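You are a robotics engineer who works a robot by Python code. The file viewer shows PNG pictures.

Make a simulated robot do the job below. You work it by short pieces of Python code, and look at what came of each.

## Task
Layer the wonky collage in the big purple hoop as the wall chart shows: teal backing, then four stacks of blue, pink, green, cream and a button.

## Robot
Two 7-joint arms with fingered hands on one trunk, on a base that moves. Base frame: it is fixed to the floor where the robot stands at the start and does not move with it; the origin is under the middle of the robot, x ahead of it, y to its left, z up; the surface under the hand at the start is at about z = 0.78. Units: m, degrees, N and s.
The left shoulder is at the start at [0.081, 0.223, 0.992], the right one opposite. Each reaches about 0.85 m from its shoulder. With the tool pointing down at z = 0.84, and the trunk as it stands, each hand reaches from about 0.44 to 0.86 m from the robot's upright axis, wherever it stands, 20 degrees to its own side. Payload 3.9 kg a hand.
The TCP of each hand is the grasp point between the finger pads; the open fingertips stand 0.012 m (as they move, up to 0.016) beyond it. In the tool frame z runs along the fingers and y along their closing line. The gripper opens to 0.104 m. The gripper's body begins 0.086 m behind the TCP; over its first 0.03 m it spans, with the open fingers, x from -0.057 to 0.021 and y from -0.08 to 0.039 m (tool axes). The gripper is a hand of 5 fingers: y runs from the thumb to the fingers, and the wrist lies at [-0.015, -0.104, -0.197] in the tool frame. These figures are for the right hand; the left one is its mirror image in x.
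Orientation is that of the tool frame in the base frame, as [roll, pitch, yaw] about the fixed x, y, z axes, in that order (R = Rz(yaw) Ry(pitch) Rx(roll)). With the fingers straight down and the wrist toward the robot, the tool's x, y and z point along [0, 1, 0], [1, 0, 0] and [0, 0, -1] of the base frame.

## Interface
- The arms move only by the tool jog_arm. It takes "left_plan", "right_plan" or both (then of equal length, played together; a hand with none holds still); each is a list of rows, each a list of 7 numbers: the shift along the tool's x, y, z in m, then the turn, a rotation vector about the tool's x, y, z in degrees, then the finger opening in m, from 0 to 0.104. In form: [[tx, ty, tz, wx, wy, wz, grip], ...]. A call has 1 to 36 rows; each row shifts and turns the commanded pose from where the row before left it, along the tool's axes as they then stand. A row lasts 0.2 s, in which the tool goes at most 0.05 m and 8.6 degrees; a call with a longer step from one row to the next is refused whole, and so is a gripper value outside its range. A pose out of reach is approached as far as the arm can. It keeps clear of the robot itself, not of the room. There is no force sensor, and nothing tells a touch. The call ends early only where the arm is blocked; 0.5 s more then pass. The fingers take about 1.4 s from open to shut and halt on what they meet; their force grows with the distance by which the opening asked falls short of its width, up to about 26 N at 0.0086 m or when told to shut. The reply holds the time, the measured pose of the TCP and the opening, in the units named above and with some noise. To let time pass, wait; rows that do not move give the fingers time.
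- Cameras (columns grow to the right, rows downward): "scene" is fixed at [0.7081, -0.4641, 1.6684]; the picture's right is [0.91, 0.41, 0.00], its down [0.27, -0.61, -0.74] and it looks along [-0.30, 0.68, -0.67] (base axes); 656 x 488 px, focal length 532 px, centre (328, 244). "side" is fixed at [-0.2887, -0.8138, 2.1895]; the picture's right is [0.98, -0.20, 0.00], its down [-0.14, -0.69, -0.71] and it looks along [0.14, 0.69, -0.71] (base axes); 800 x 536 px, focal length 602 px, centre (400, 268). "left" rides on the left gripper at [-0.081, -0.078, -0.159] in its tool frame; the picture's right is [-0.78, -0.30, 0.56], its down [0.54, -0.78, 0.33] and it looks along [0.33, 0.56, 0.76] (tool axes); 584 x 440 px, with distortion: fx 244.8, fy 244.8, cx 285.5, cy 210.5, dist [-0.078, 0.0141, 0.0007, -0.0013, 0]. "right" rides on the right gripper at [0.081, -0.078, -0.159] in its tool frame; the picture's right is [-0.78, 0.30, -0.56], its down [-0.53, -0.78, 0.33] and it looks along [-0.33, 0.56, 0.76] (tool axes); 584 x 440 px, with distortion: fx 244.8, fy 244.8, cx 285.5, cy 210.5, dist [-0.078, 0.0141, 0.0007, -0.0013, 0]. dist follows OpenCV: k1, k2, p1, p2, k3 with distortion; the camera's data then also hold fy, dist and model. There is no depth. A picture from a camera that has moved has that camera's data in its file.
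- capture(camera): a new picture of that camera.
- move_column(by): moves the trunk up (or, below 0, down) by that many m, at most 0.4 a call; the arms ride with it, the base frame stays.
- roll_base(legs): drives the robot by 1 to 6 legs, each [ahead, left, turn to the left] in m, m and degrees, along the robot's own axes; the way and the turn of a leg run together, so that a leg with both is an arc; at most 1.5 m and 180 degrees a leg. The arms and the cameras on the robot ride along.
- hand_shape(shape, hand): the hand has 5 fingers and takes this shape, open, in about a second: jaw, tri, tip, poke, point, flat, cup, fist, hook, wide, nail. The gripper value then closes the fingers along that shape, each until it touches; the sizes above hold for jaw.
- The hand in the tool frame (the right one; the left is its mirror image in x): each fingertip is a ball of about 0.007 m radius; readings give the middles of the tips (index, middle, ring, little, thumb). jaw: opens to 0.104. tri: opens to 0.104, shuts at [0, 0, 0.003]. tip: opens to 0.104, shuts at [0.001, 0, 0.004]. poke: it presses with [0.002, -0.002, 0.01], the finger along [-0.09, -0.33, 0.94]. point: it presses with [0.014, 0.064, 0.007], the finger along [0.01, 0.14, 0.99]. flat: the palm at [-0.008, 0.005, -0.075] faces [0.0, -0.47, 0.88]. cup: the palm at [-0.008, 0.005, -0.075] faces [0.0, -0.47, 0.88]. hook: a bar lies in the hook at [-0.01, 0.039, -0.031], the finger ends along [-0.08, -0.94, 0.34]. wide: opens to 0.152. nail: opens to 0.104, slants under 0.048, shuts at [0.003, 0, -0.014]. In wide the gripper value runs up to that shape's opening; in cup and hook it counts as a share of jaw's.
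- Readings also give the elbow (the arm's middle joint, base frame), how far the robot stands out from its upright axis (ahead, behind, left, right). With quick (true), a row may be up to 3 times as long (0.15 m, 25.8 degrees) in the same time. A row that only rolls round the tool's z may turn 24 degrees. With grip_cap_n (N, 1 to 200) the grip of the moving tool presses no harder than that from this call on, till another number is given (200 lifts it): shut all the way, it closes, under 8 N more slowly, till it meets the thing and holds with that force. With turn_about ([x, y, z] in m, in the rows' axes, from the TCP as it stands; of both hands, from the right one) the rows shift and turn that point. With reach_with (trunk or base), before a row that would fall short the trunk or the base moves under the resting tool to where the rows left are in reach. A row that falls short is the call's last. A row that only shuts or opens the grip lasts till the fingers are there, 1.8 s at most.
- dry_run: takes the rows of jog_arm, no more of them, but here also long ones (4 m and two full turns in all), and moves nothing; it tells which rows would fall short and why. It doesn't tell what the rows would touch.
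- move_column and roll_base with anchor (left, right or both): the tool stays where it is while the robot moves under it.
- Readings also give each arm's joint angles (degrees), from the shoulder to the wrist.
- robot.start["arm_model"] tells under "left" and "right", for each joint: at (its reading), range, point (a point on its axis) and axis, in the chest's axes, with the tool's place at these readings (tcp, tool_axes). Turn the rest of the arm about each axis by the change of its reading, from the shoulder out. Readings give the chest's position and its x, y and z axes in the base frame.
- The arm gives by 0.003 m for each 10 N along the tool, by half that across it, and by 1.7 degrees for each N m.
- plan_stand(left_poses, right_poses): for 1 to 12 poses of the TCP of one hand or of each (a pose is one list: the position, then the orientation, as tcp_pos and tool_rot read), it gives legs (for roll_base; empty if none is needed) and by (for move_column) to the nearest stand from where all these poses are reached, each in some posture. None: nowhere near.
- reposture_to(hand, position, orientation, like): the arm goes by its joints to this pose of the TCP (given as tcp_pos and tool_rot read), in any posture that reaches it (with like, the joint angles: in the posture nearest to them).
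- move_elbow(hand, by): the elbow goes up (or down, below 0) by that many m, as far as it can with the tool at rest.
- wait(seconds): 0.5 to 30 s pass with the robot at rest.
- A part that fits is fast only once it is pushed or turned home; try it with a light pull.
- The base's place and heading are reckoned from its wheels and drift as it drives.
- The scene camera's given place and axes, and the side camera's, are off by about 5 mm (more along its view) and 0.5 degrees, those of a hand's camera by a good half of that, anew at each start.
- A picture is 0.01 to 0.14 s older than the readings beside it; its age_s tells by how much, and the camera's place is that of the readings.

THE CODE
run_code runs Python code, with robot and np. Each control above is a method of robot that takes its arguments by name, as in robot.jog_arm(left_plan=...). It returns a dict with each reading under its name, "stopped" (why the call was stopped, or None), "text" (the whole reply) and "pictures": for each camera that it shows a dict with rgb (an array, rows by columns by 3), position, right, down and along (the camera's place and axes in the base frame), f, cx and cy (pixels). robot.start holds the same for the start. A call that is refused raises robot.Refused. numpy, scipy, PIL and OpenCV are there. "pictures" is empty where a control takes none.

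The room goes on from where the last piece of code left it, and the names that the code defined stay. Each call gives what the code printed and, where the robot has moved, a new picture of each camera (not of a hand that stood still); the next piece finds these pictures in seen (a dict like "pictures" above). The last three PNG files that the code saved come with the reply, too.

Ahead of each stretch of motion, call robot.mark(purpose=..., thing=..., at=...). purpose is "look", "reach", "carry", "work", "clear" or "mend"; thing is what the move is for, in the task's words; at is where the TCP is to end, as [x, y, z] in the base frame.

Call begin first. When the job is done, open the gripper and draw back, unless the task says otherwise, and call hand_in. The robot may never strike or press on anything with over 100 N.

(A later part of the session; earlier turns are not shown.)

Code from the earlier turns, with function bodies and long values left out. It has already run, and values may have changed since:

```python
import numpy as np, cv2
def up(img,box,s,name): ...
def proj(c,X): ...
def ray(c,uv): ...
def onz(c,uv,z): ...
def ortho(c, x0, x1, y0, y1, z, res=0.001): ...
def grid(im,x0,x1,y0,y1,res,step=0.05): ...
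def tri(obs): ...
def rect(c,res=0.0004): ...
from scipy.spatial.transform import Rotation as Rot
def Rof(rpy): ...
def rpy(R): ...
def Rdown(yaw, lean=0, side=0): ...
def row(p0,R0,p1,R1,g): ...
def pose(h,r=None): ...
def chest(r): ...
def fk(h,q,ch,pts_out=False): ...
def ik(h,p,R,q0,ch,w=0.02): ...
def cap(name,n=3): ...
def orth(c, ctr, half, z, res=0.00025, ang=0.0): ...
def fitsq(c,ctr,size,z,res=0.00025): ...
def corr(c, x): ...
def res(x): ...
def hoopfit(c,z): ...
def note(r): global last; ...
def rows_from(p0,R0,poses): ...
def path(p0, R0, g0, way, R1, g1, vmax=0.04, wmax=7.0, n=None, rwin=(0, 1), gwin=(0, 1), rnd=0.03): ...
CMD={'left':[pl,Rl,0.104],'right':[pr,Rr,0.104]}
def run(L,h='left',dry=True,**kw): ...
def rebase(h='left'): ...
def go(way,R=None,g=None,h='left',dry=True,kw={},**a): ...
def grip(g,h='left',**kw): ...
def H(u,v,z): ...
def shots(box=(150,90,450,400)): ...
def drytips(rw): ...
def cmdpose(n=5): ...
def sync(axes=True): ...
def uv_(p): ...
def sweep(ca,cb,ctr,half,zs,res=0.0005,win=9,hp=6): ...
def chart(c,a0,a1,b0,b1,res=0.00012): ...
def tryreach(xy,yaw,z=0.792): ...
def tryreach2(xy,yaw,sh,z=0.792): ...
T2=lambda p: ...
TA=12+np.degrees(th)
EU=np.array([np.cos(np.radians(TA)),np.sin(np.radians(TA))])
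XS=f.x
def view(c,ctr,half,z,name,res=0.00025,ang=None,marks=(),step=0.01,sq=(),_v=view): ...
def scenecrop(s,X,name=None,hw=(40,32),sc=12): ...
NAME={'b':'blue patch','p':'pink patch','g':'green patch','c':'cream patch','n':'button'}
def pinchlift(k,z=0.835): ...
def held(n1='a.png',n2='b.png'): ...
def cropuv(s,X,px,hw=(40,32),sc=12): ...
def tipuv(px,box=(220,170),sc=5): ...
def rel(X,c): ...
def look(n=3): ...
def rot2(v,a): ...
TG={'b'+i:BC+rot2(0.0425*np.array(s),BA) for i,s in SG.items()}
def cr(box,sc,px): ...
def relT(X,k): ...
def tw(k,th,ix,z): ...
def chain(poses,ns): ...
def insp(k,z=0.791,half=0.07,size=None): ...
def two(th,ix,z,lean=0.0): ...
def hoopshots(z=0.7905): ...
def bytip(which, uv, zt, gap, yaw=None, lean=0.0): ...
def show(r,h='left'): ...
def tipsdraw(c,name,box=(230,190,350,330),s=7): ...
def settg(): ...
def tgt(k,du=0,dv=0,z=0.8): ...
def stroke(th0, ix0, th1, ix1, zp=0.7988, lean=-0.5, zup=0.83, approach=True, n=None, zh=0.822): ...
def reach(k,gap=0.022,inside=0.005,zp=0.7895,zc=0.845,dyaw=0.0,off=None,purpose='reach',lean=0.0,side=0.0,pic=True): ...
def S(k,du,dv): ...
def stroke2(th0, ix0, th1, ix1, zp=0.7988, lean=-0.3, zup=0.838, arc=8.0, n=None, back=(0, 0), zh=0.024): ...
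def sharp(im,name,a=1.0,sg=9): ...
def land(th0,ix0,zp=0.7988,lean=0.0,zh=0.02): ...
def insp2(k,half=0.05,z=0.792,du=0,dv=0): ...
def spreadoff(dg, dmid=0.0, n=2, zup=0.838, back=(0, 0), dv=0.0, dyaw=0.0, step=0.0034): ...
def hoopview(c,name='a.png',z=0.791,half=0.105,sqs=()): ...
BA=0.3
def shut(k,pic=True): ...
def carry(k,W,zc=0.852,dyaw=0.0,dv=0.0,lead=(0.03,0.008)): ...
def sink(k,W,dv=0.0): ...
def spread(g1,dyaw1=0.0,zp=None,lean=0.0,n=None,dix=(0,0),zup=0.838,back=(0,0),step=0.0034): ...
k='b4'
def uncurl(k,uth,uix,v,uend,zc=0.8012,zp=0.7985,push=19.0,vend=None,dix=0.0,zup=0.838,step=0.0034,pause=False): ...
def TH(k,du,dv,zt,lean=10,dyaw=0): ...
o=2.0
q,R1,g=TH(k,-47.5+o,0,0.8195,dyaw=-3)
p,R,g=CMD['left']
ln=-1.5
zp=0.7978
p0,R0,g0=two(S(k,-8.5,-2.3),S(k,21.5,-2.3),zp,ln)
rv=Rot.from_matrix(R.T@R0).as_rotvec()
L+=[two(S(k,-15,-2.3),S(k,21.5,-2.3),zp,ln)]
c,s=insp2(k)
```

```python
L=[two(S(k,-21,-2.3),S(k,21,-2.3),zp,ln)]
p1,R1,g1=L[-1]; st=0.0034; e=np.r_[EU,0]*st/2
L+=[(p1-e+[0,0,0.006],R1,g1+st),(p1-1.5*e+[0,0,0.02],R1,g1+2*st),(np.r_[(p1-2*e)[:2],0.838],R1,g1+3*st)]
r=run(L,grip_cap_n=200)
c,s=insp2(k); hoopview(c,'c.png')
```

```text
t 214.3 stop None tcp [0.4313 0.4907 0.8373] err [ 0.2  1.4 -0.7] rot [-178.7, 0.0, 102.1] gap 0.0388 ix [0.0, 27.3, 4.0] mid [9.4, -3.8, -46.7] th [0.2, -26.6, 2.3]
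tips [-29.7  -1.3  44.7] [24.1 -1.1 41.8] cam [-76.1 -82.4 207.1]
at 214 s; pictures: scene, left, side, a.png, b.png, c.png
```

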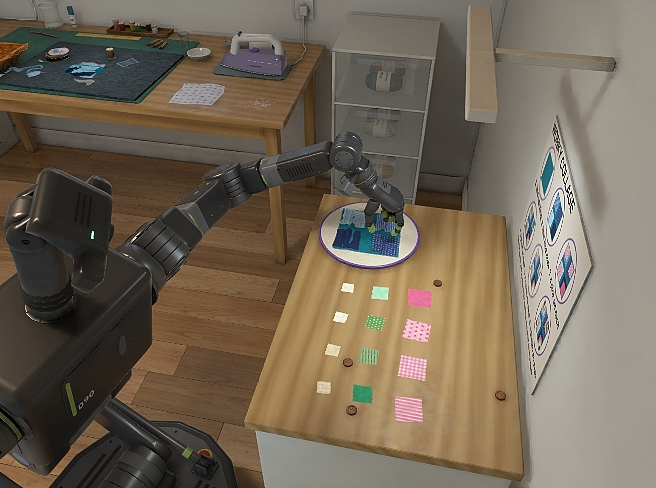

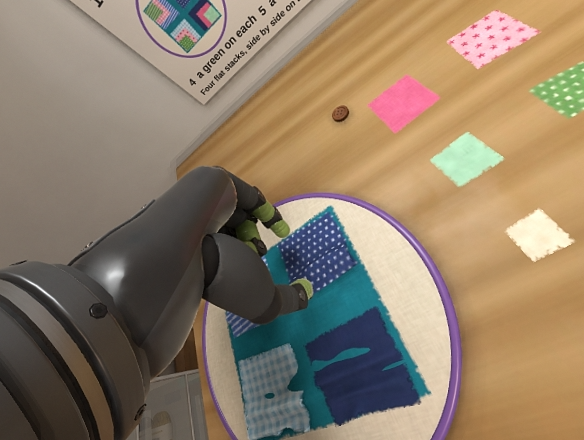

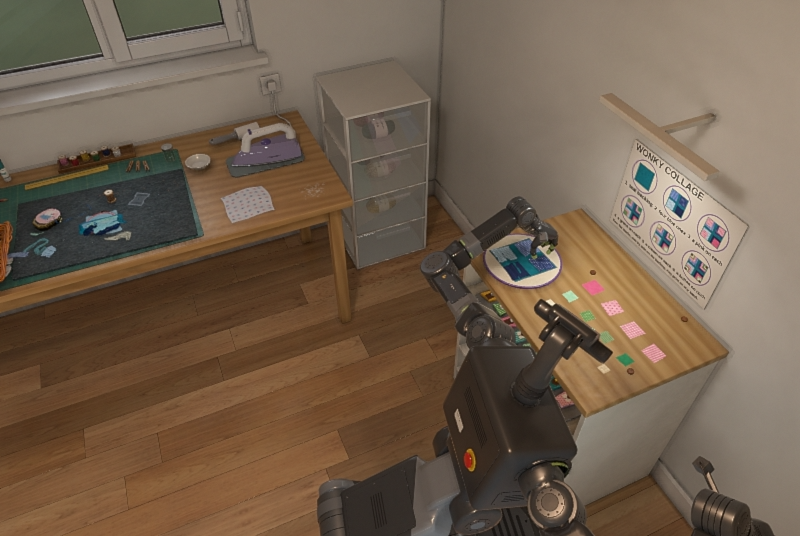

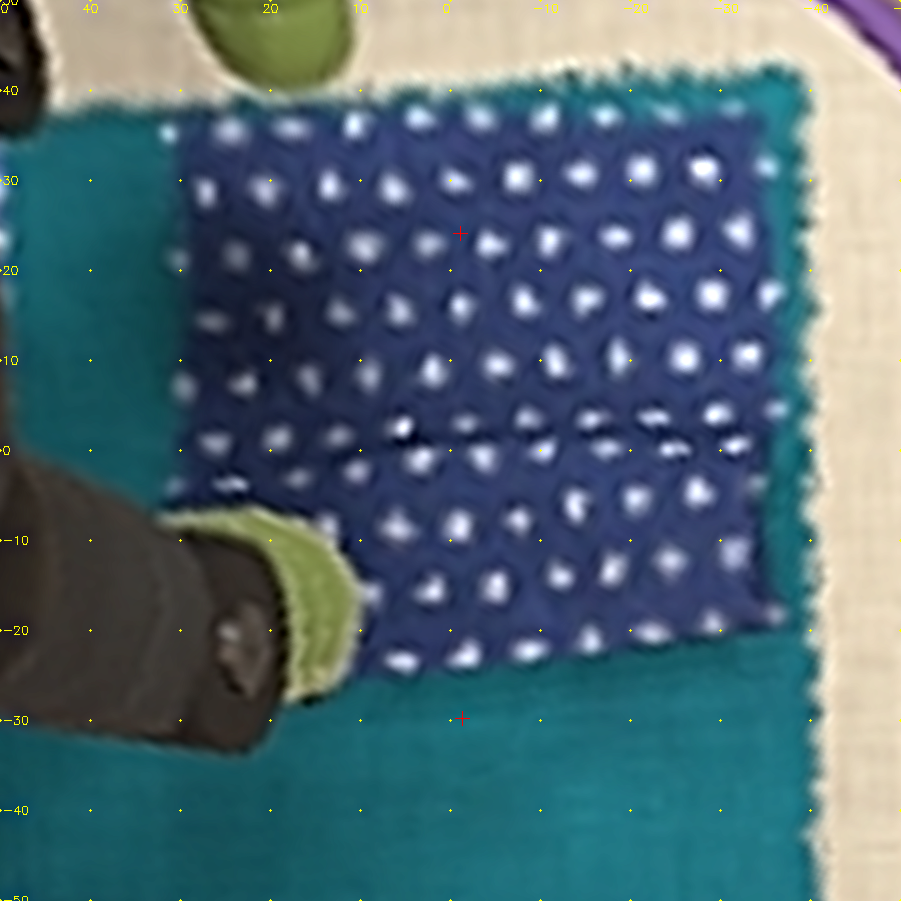

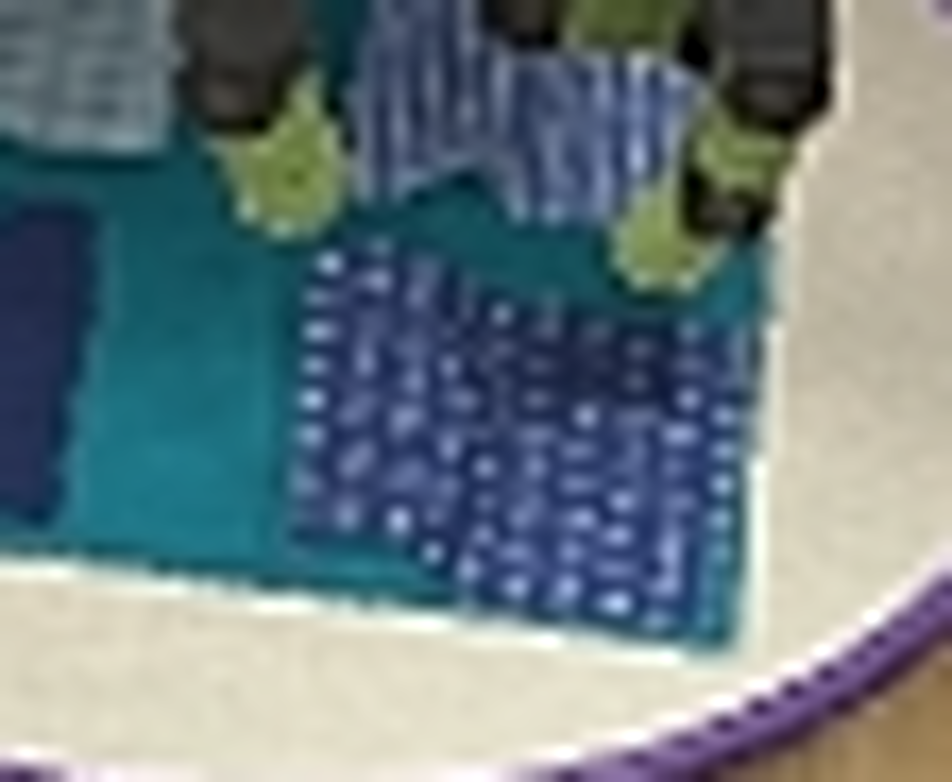

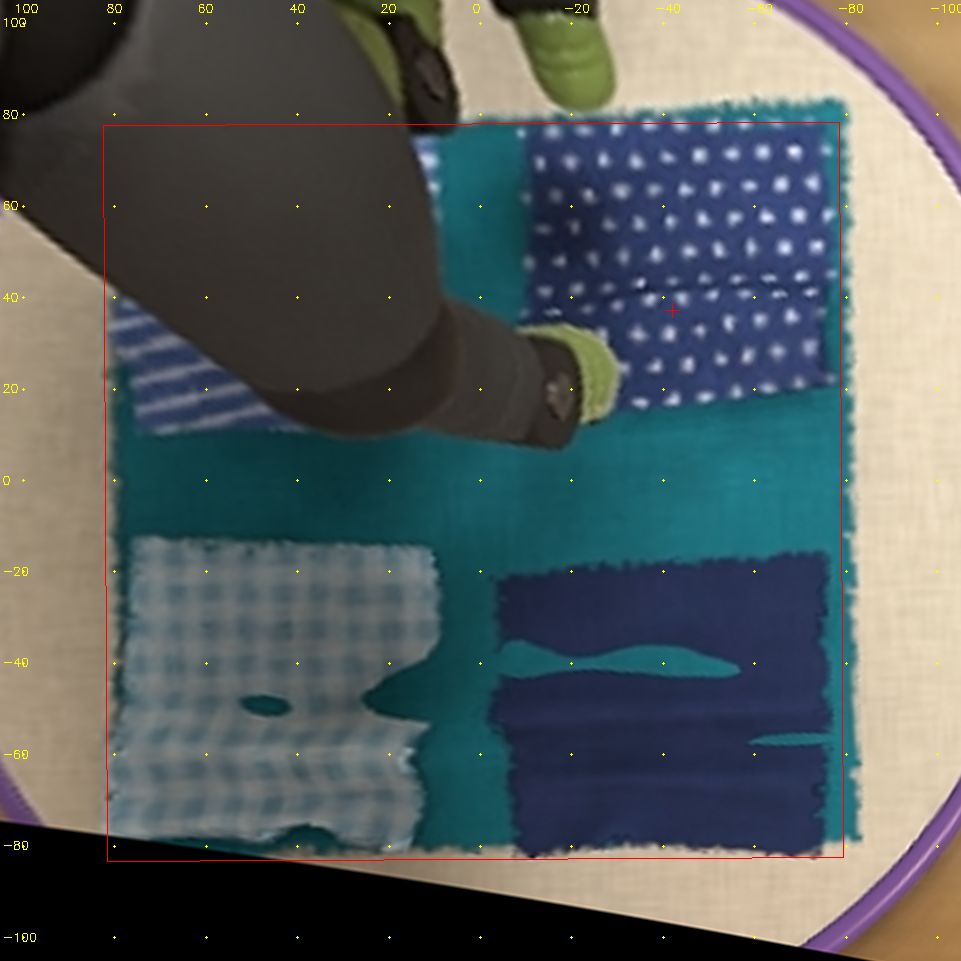

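```python
robot.mark(purpose='work',thing='blue patch, press the crease flat',at=[float(v) for v in TH(k,-8,-2.3,0.80,6)[0]])
o=1.0; q,R1,g=TH(k,-2.5+o,-2.3,0.8175,6)
L=path(*CMD['left'],[q+[0,0,0.006],q],R1,g,n=3)
L+=[TH(k,-4+o,-2.3,0.812,6),TH(k,-7+o,-2.3,0.8075,6),TH(k,-8.7+o,-2.3,0.8035,6),TH(k,-9+o,-2.3,0.799,6),TH(k,-9+o,-2.3,0.799,6)]
r=run(L,grip_cap_n=200)
c,s=insp2(k)
```

```text
t 216.3 stop None tcp [0.4514 0.4938 0.8043] err [-0.3  0.1  2.6] rot [174.1, -0.2, 102.0] gap 0.0373 ix [0.2, 25.3, 4.0] mid [9.4, -3.8, -46.7] th [1.6, -25.7, 3.5]
tips [-8.1 -0.2  7. ] [42.7 -1.4 11.7] cam [-75.5 -83.3 163.1]
at 216 s; pictures: scene, left, side, a.png, b.png
```

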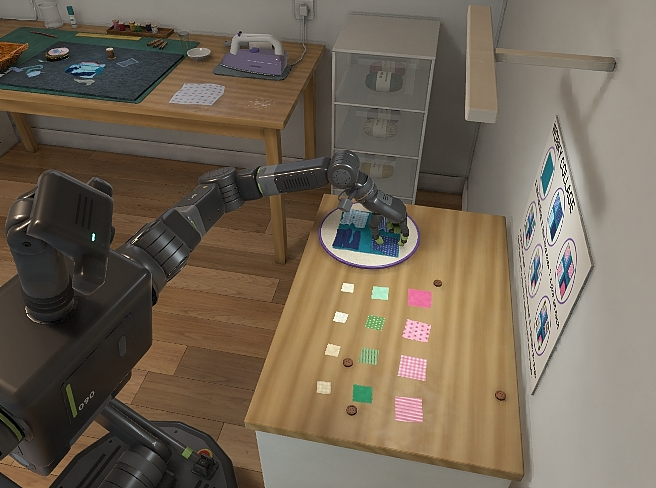

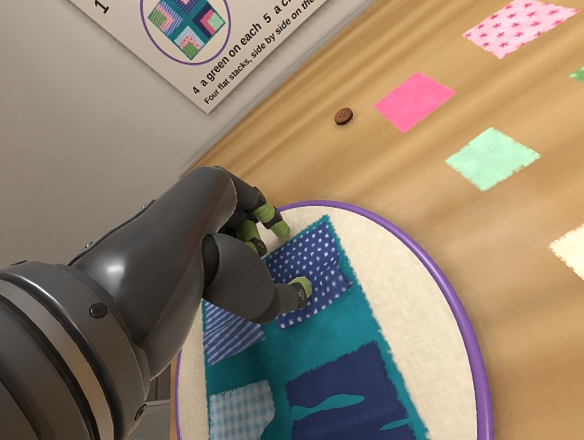

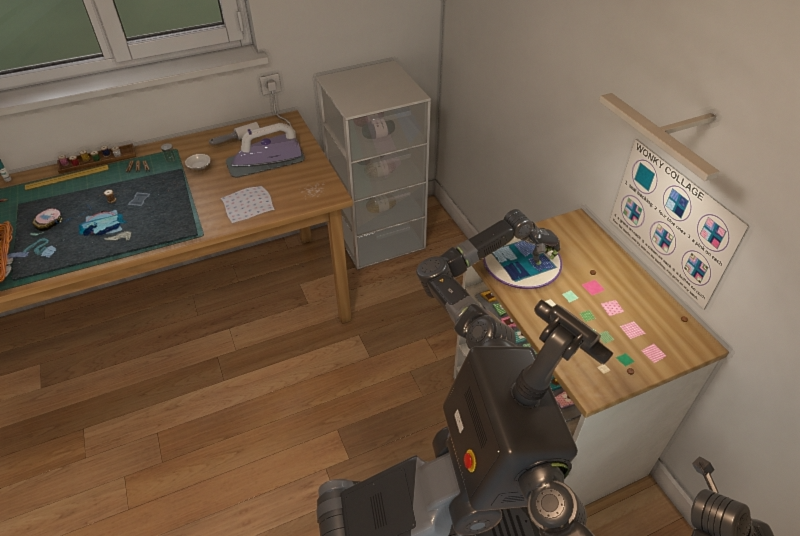

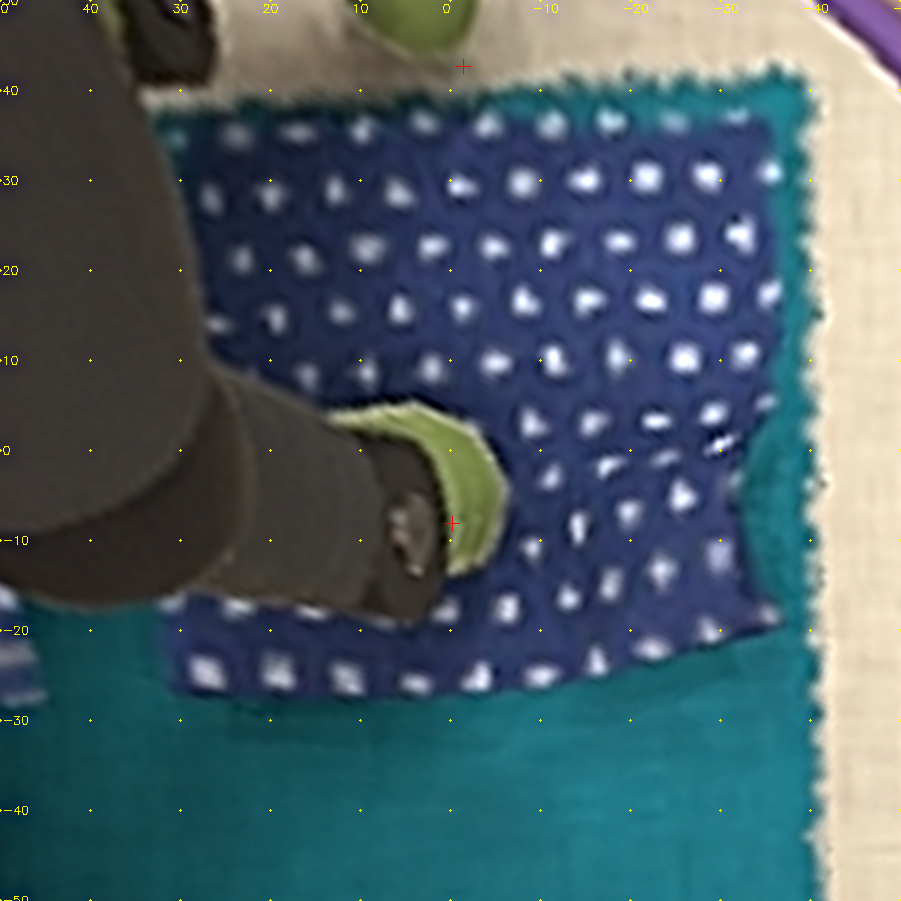

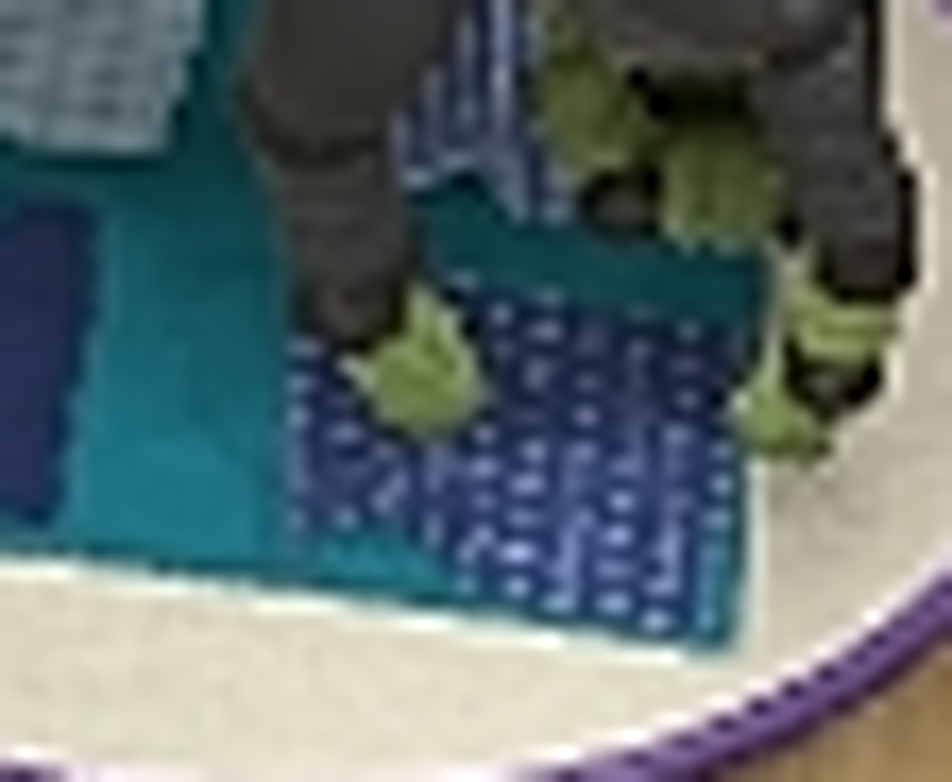

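```python
TG['p1']=np.array([-0.054,-0.048]); TG['p2']=np.array([-0.0505,0.0515]); TG['p3']=np.array([0.0485,0.0475]); TG['p4']=np.array([0.050,-0.0485]); BA=1.0
print(NAME)
k='p1'
c=reach(k,gap=0.020,inside=0.005)
c=shut(k)
s=cap('scene',8); hoopview(dict(corr(s,XS),tcp=c['tcp']),'c.png')
```

```text
{'b': 'blue patch', 'p': 'pink patch', 'g': 'green patch', 'c': 'cream patch', 'n': 'button'}
t 218.4 stop None tcp [0.5653 0.3643 0.7927] err [0.7 1.  3.2] rot [179.7, 0.3, 105.0] gap 0.0218 ix [0.4, 16.8, 4.1] mid [9.4, -3.8, -46.7] th [0.2, -17.4, 3.0]
t 219.3 stop None tcp [0.565  0.3621 0.7928] err [ 0.4 -1.2  3.3] rot [179.7, 0.3, 104.9] gap 0.0 ix [-0.4, 7.1, 3.3] mid [9.4, -3.8, -46.7] th [1.1, -10.4, 4.4]
at 220 s; pictures: scene, left, side, a.png, b.png, c.png
```

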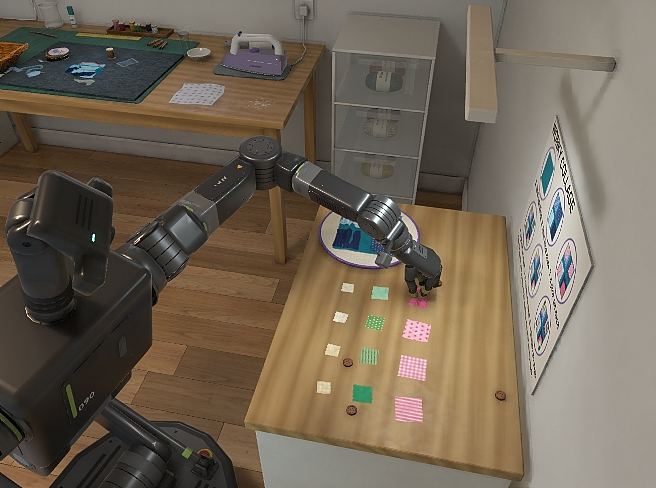

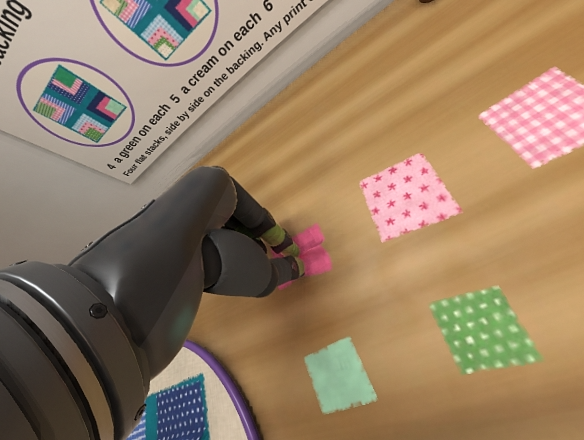

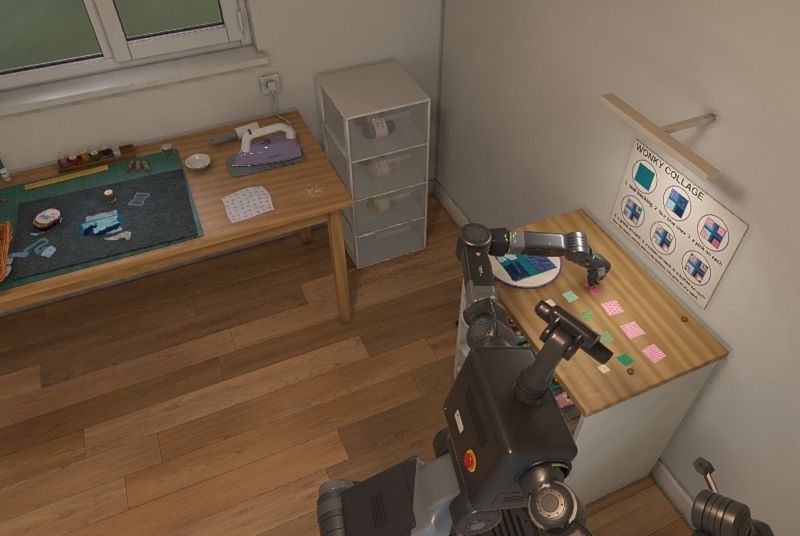

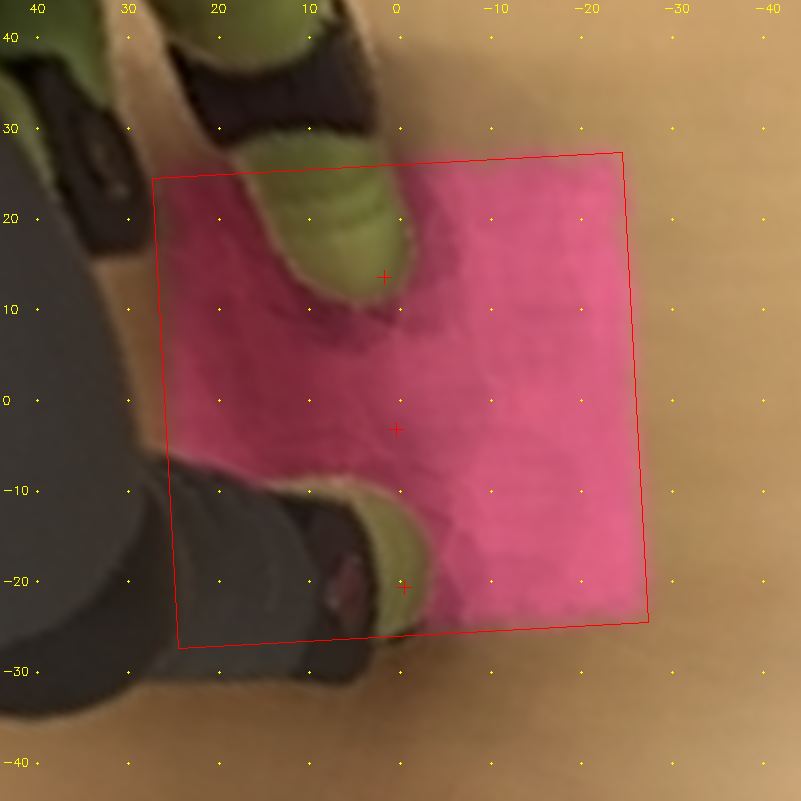

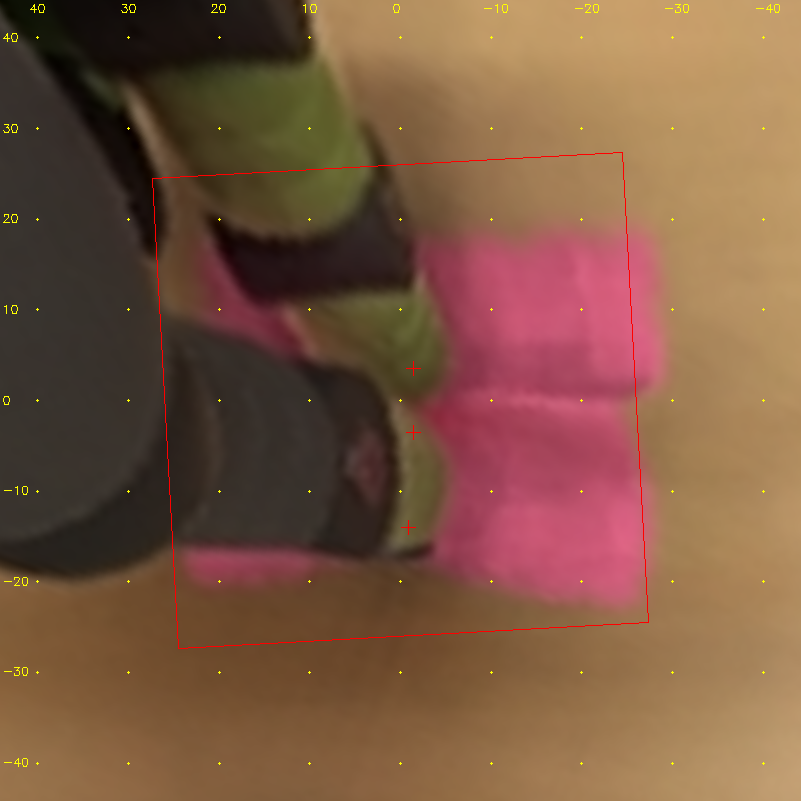

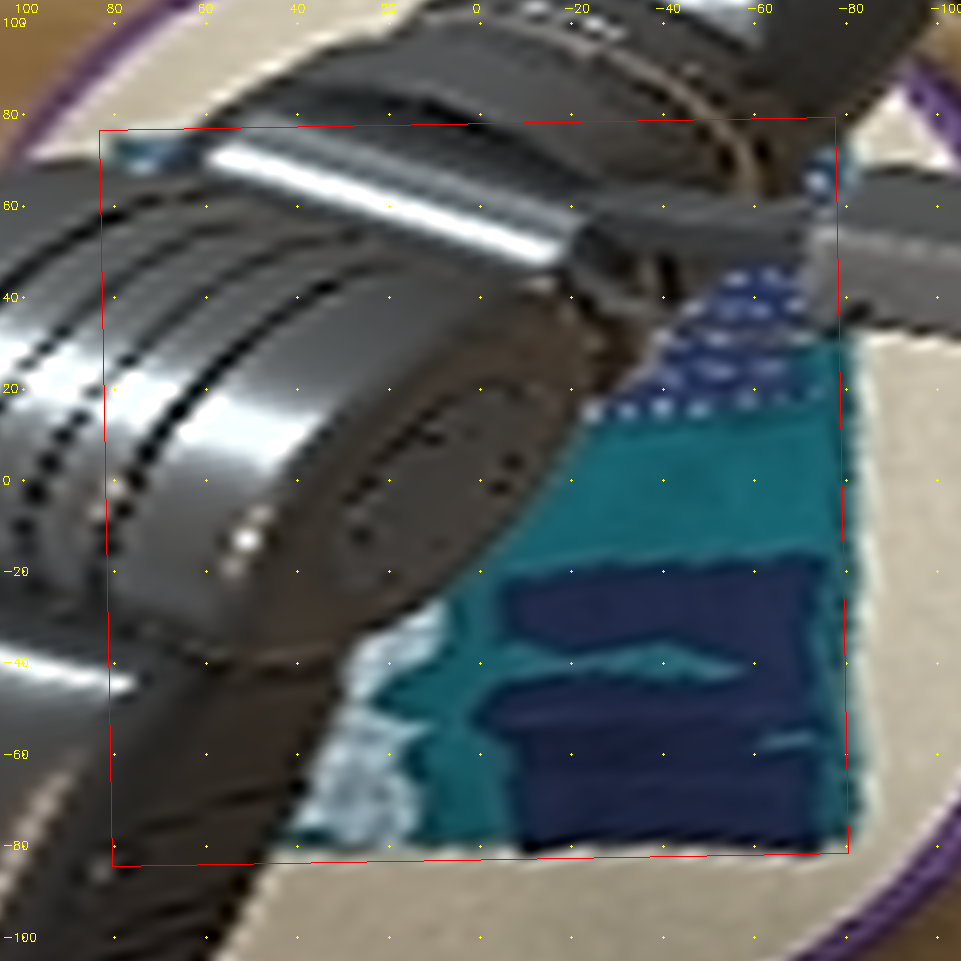

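```python
r=carry(k,[(18,0.833)],zc=0.84,dyaw=0,lead=(0.012,0.008))
c,s=insp2(k,half=0.05,du=0.005)
tipsdraw(c,'c.png',box=(240,190,380,330),s=6)
```

```text
t 222.3 stop None tcp [0.3587 0.4702 0.8325] err [-2.   0.2 -0.5] rot [179.6, 0.2, 102.7] gap 0.0 ix [-2.2, 4.5, 4.3] mid [9.6, -2.7, -59.5] th [1.5, -7.7, 3.1]
tips [ 8.7  2.  38.8] [20.9 -1.5 37.6] cam [-60.3 -80.8 200.7]
at 228 s; pictures: scene, left, side, a.png, b.png, c.png
```

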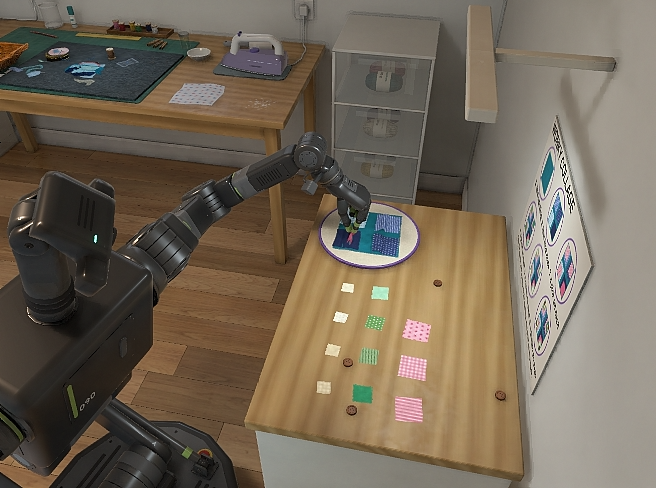

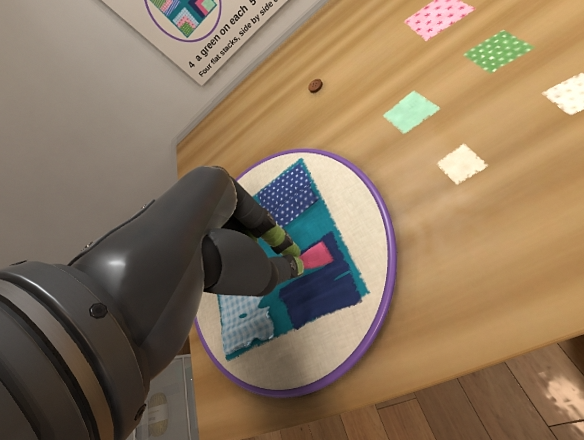

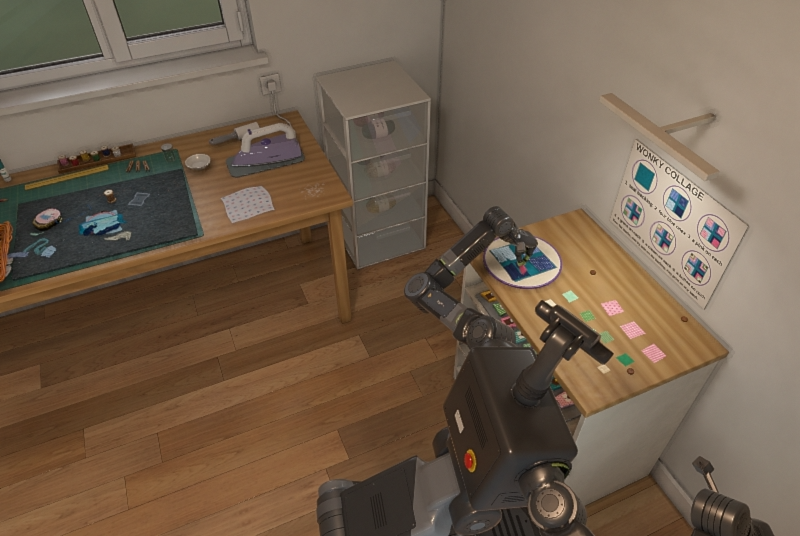

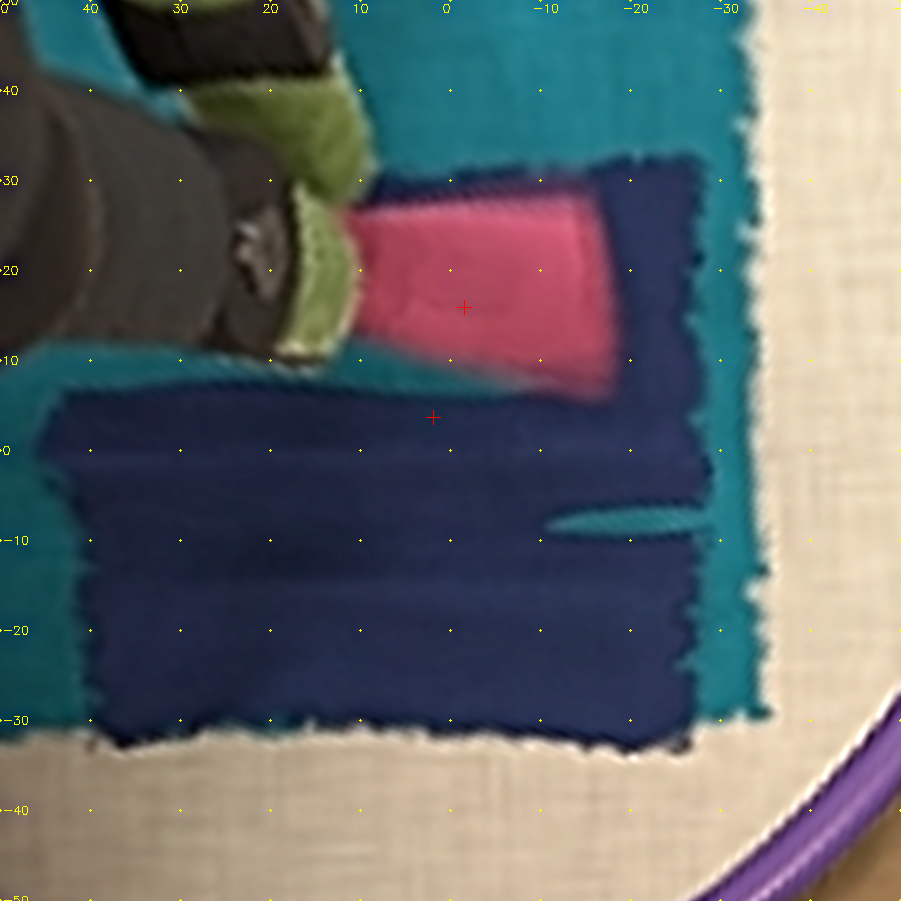

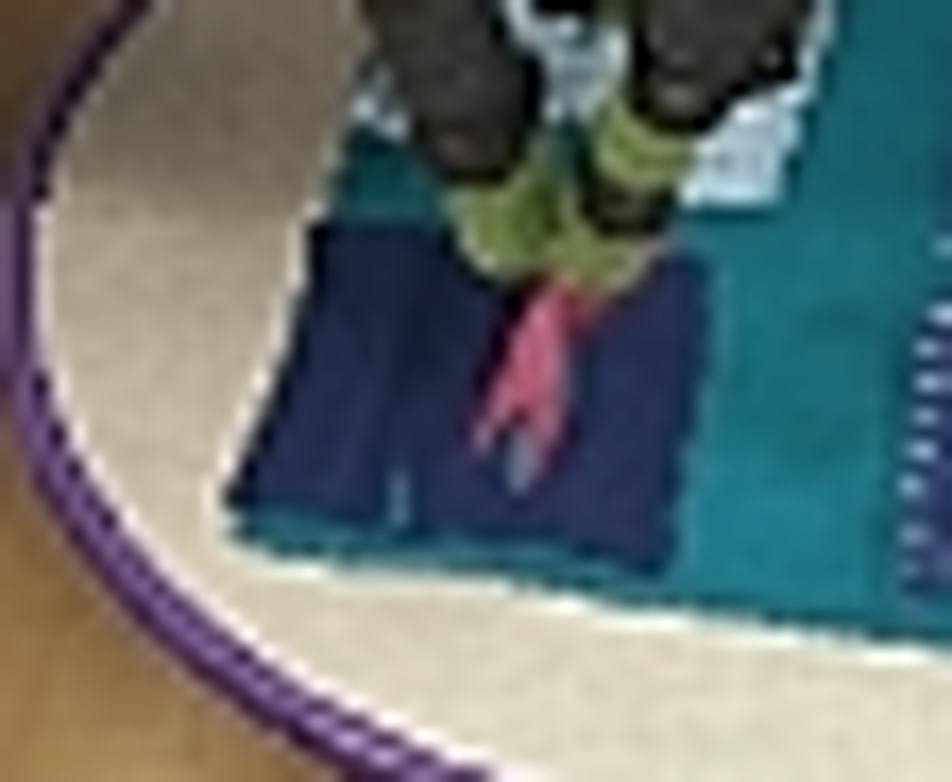

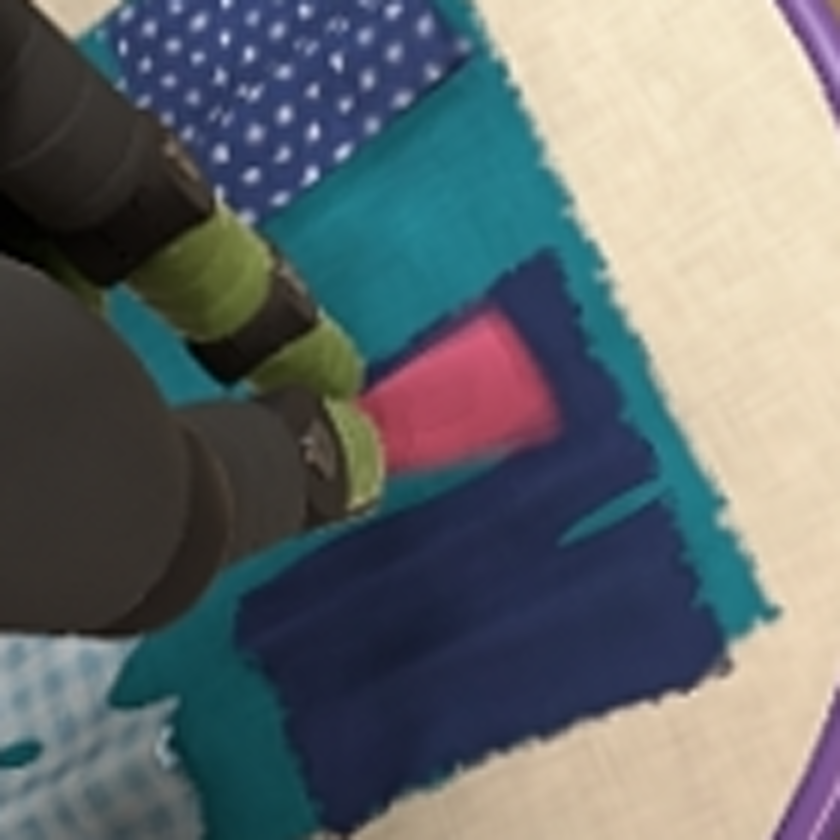

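```python
def sinkl(k,W,dv=0.0,dy=0.0,**kw):
    return run([(np.array(tgt(k,du/1000,dv/1000,z)),Rdown(90+TA+BA+dy,ln),0.0) for du,z,ln in W],**kw)
def prof(k,du=0.0,n=3,name='b.png'):
    c=look(1); s=cap('scene',n); X=tgt(k,du,0)
    view(c,X,0.045,0.793,'a.png',res=0.0001,step=0.01,marks=[c['tcp']+c['R']@c['tips'][i] for i in (0,4)])
    scenecrop(s,tgt(k,du,-0.005,0.802),name,hw=(20,17),sc=24)
    print('tips',relT(c['tcp']+c['R']@c['tips'][4],k),relT(c['tcp']+c['R']@c['tips'][0],k),'cam',relT(c['position'],k))
    return c,s
r=sinkl(k,[(22,0.829,6),(24,0.823,12),(19,0.8185,10),(12,0.8172,3),(6,0.817,-5),(2,0.8168,-13),(0,0.8162,-20)],dy=-2)
c,s=prof(k)
```

```text
t 229.7 stop None tcp [0.342  0.4676 0.8162] err [-1.2  1.6  0. ] rot [-160.0, 0.0, 100.8] gap 0.0 ix [-2.2, 4.5, 4.3] mid [9.6, -2.7, -59.5] th [0.9, -6.9, 3.5]
tips [-8.5  2.6 24.6] [ 1.9 -0.7 19.9] cam [-20.7 -78.9 201.2]
at 232 s; pictures: scene, left, side, a.png, b.png
```

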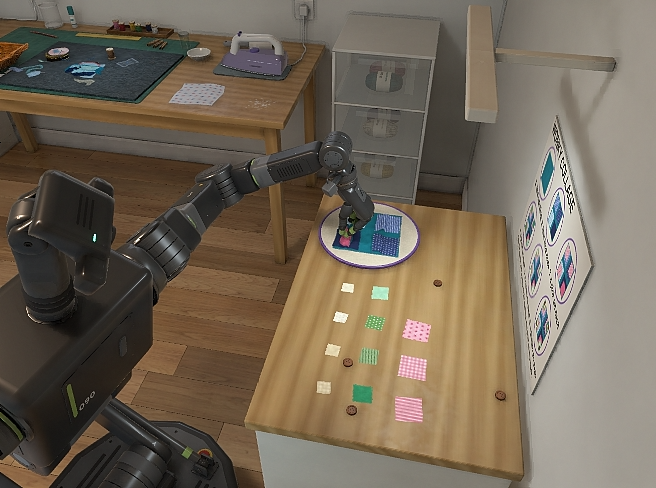

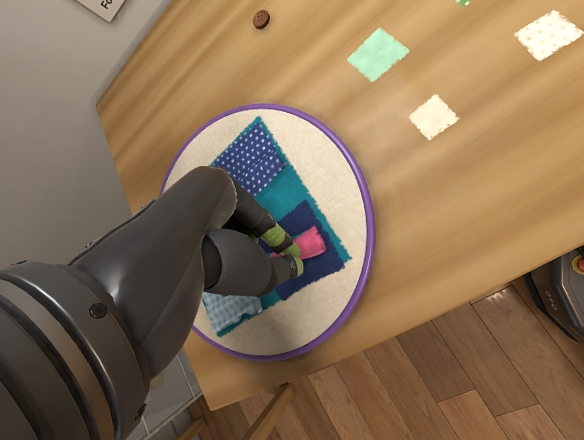

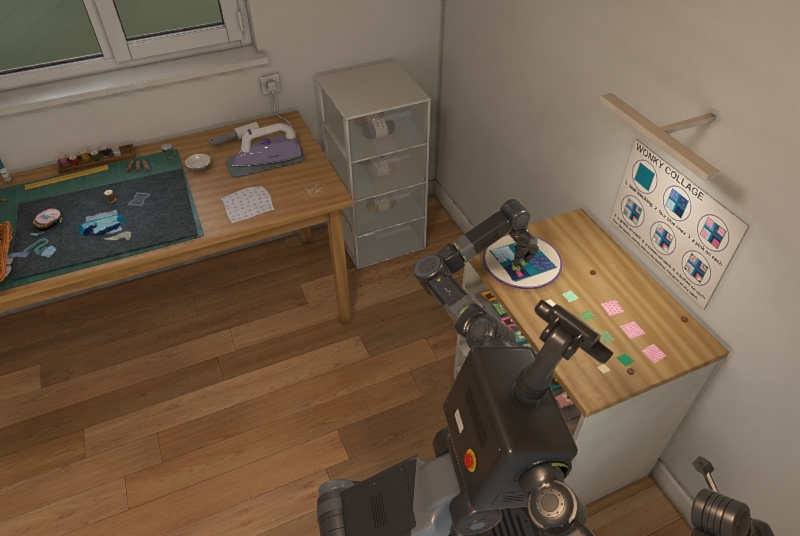

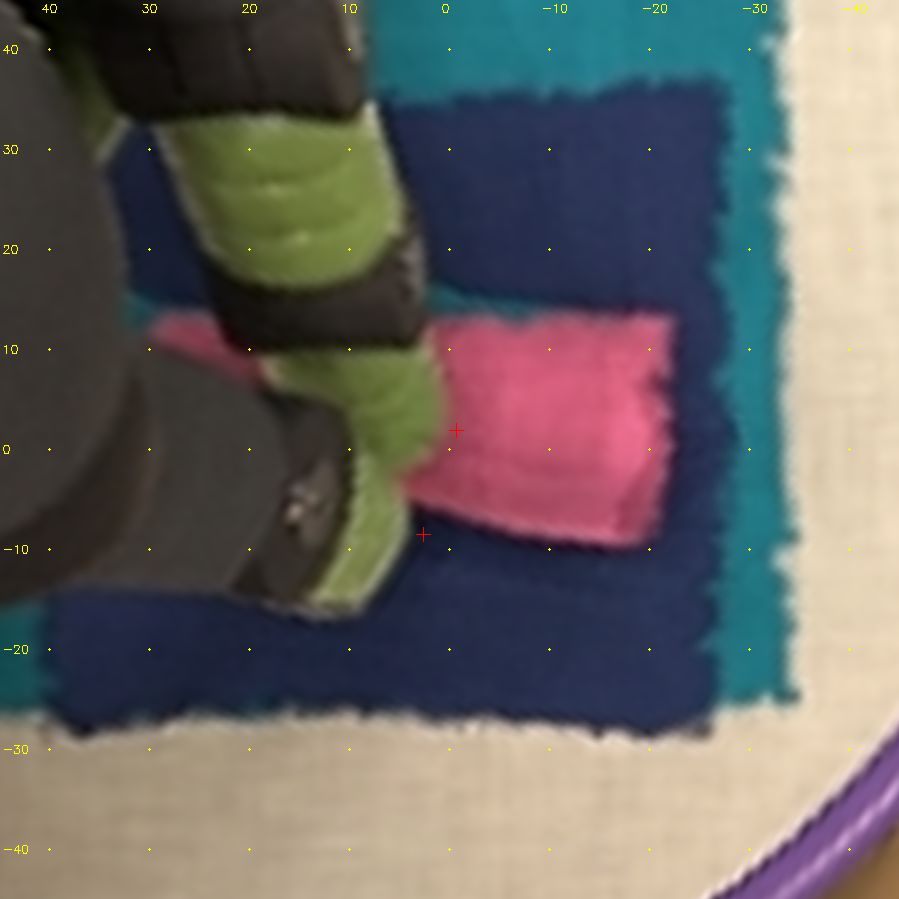

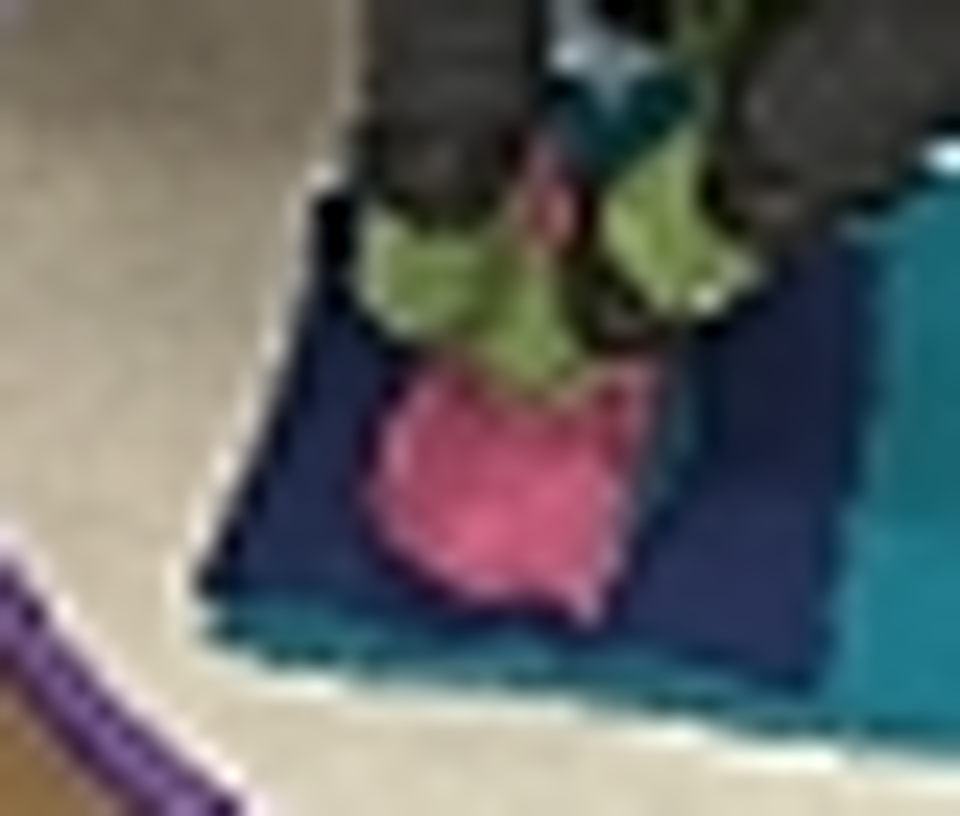

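```python
r=sinkl(k,[(-7,0.8162,-20),(-14,0.816,-20),(-15,0.8135,-20),(-9,0.813,-20),(-3,0.8125,-20),(2,0.811,-16)],dy=-2,dv=-0.5)
c,s=prof(k)
```

```text
t 238.2 stop None tcp [0.3437 0.4658 0.8108] err [-1.5 -0.2 -0.2] rot [-163.7, -0.1, 100.7] gap 0.0 ix [-2.2, 4.5, 4.3] mid [9.6, -2.7, -59.5] th [0.9, -6.9, 3.5]
tips [-6.   0.9 18.5] [ 4.7 -2.4 14.5] cam [-29.6 -80.6 193.9]
at 238 s; pictures: scene, left, side, a.png, b.png
```

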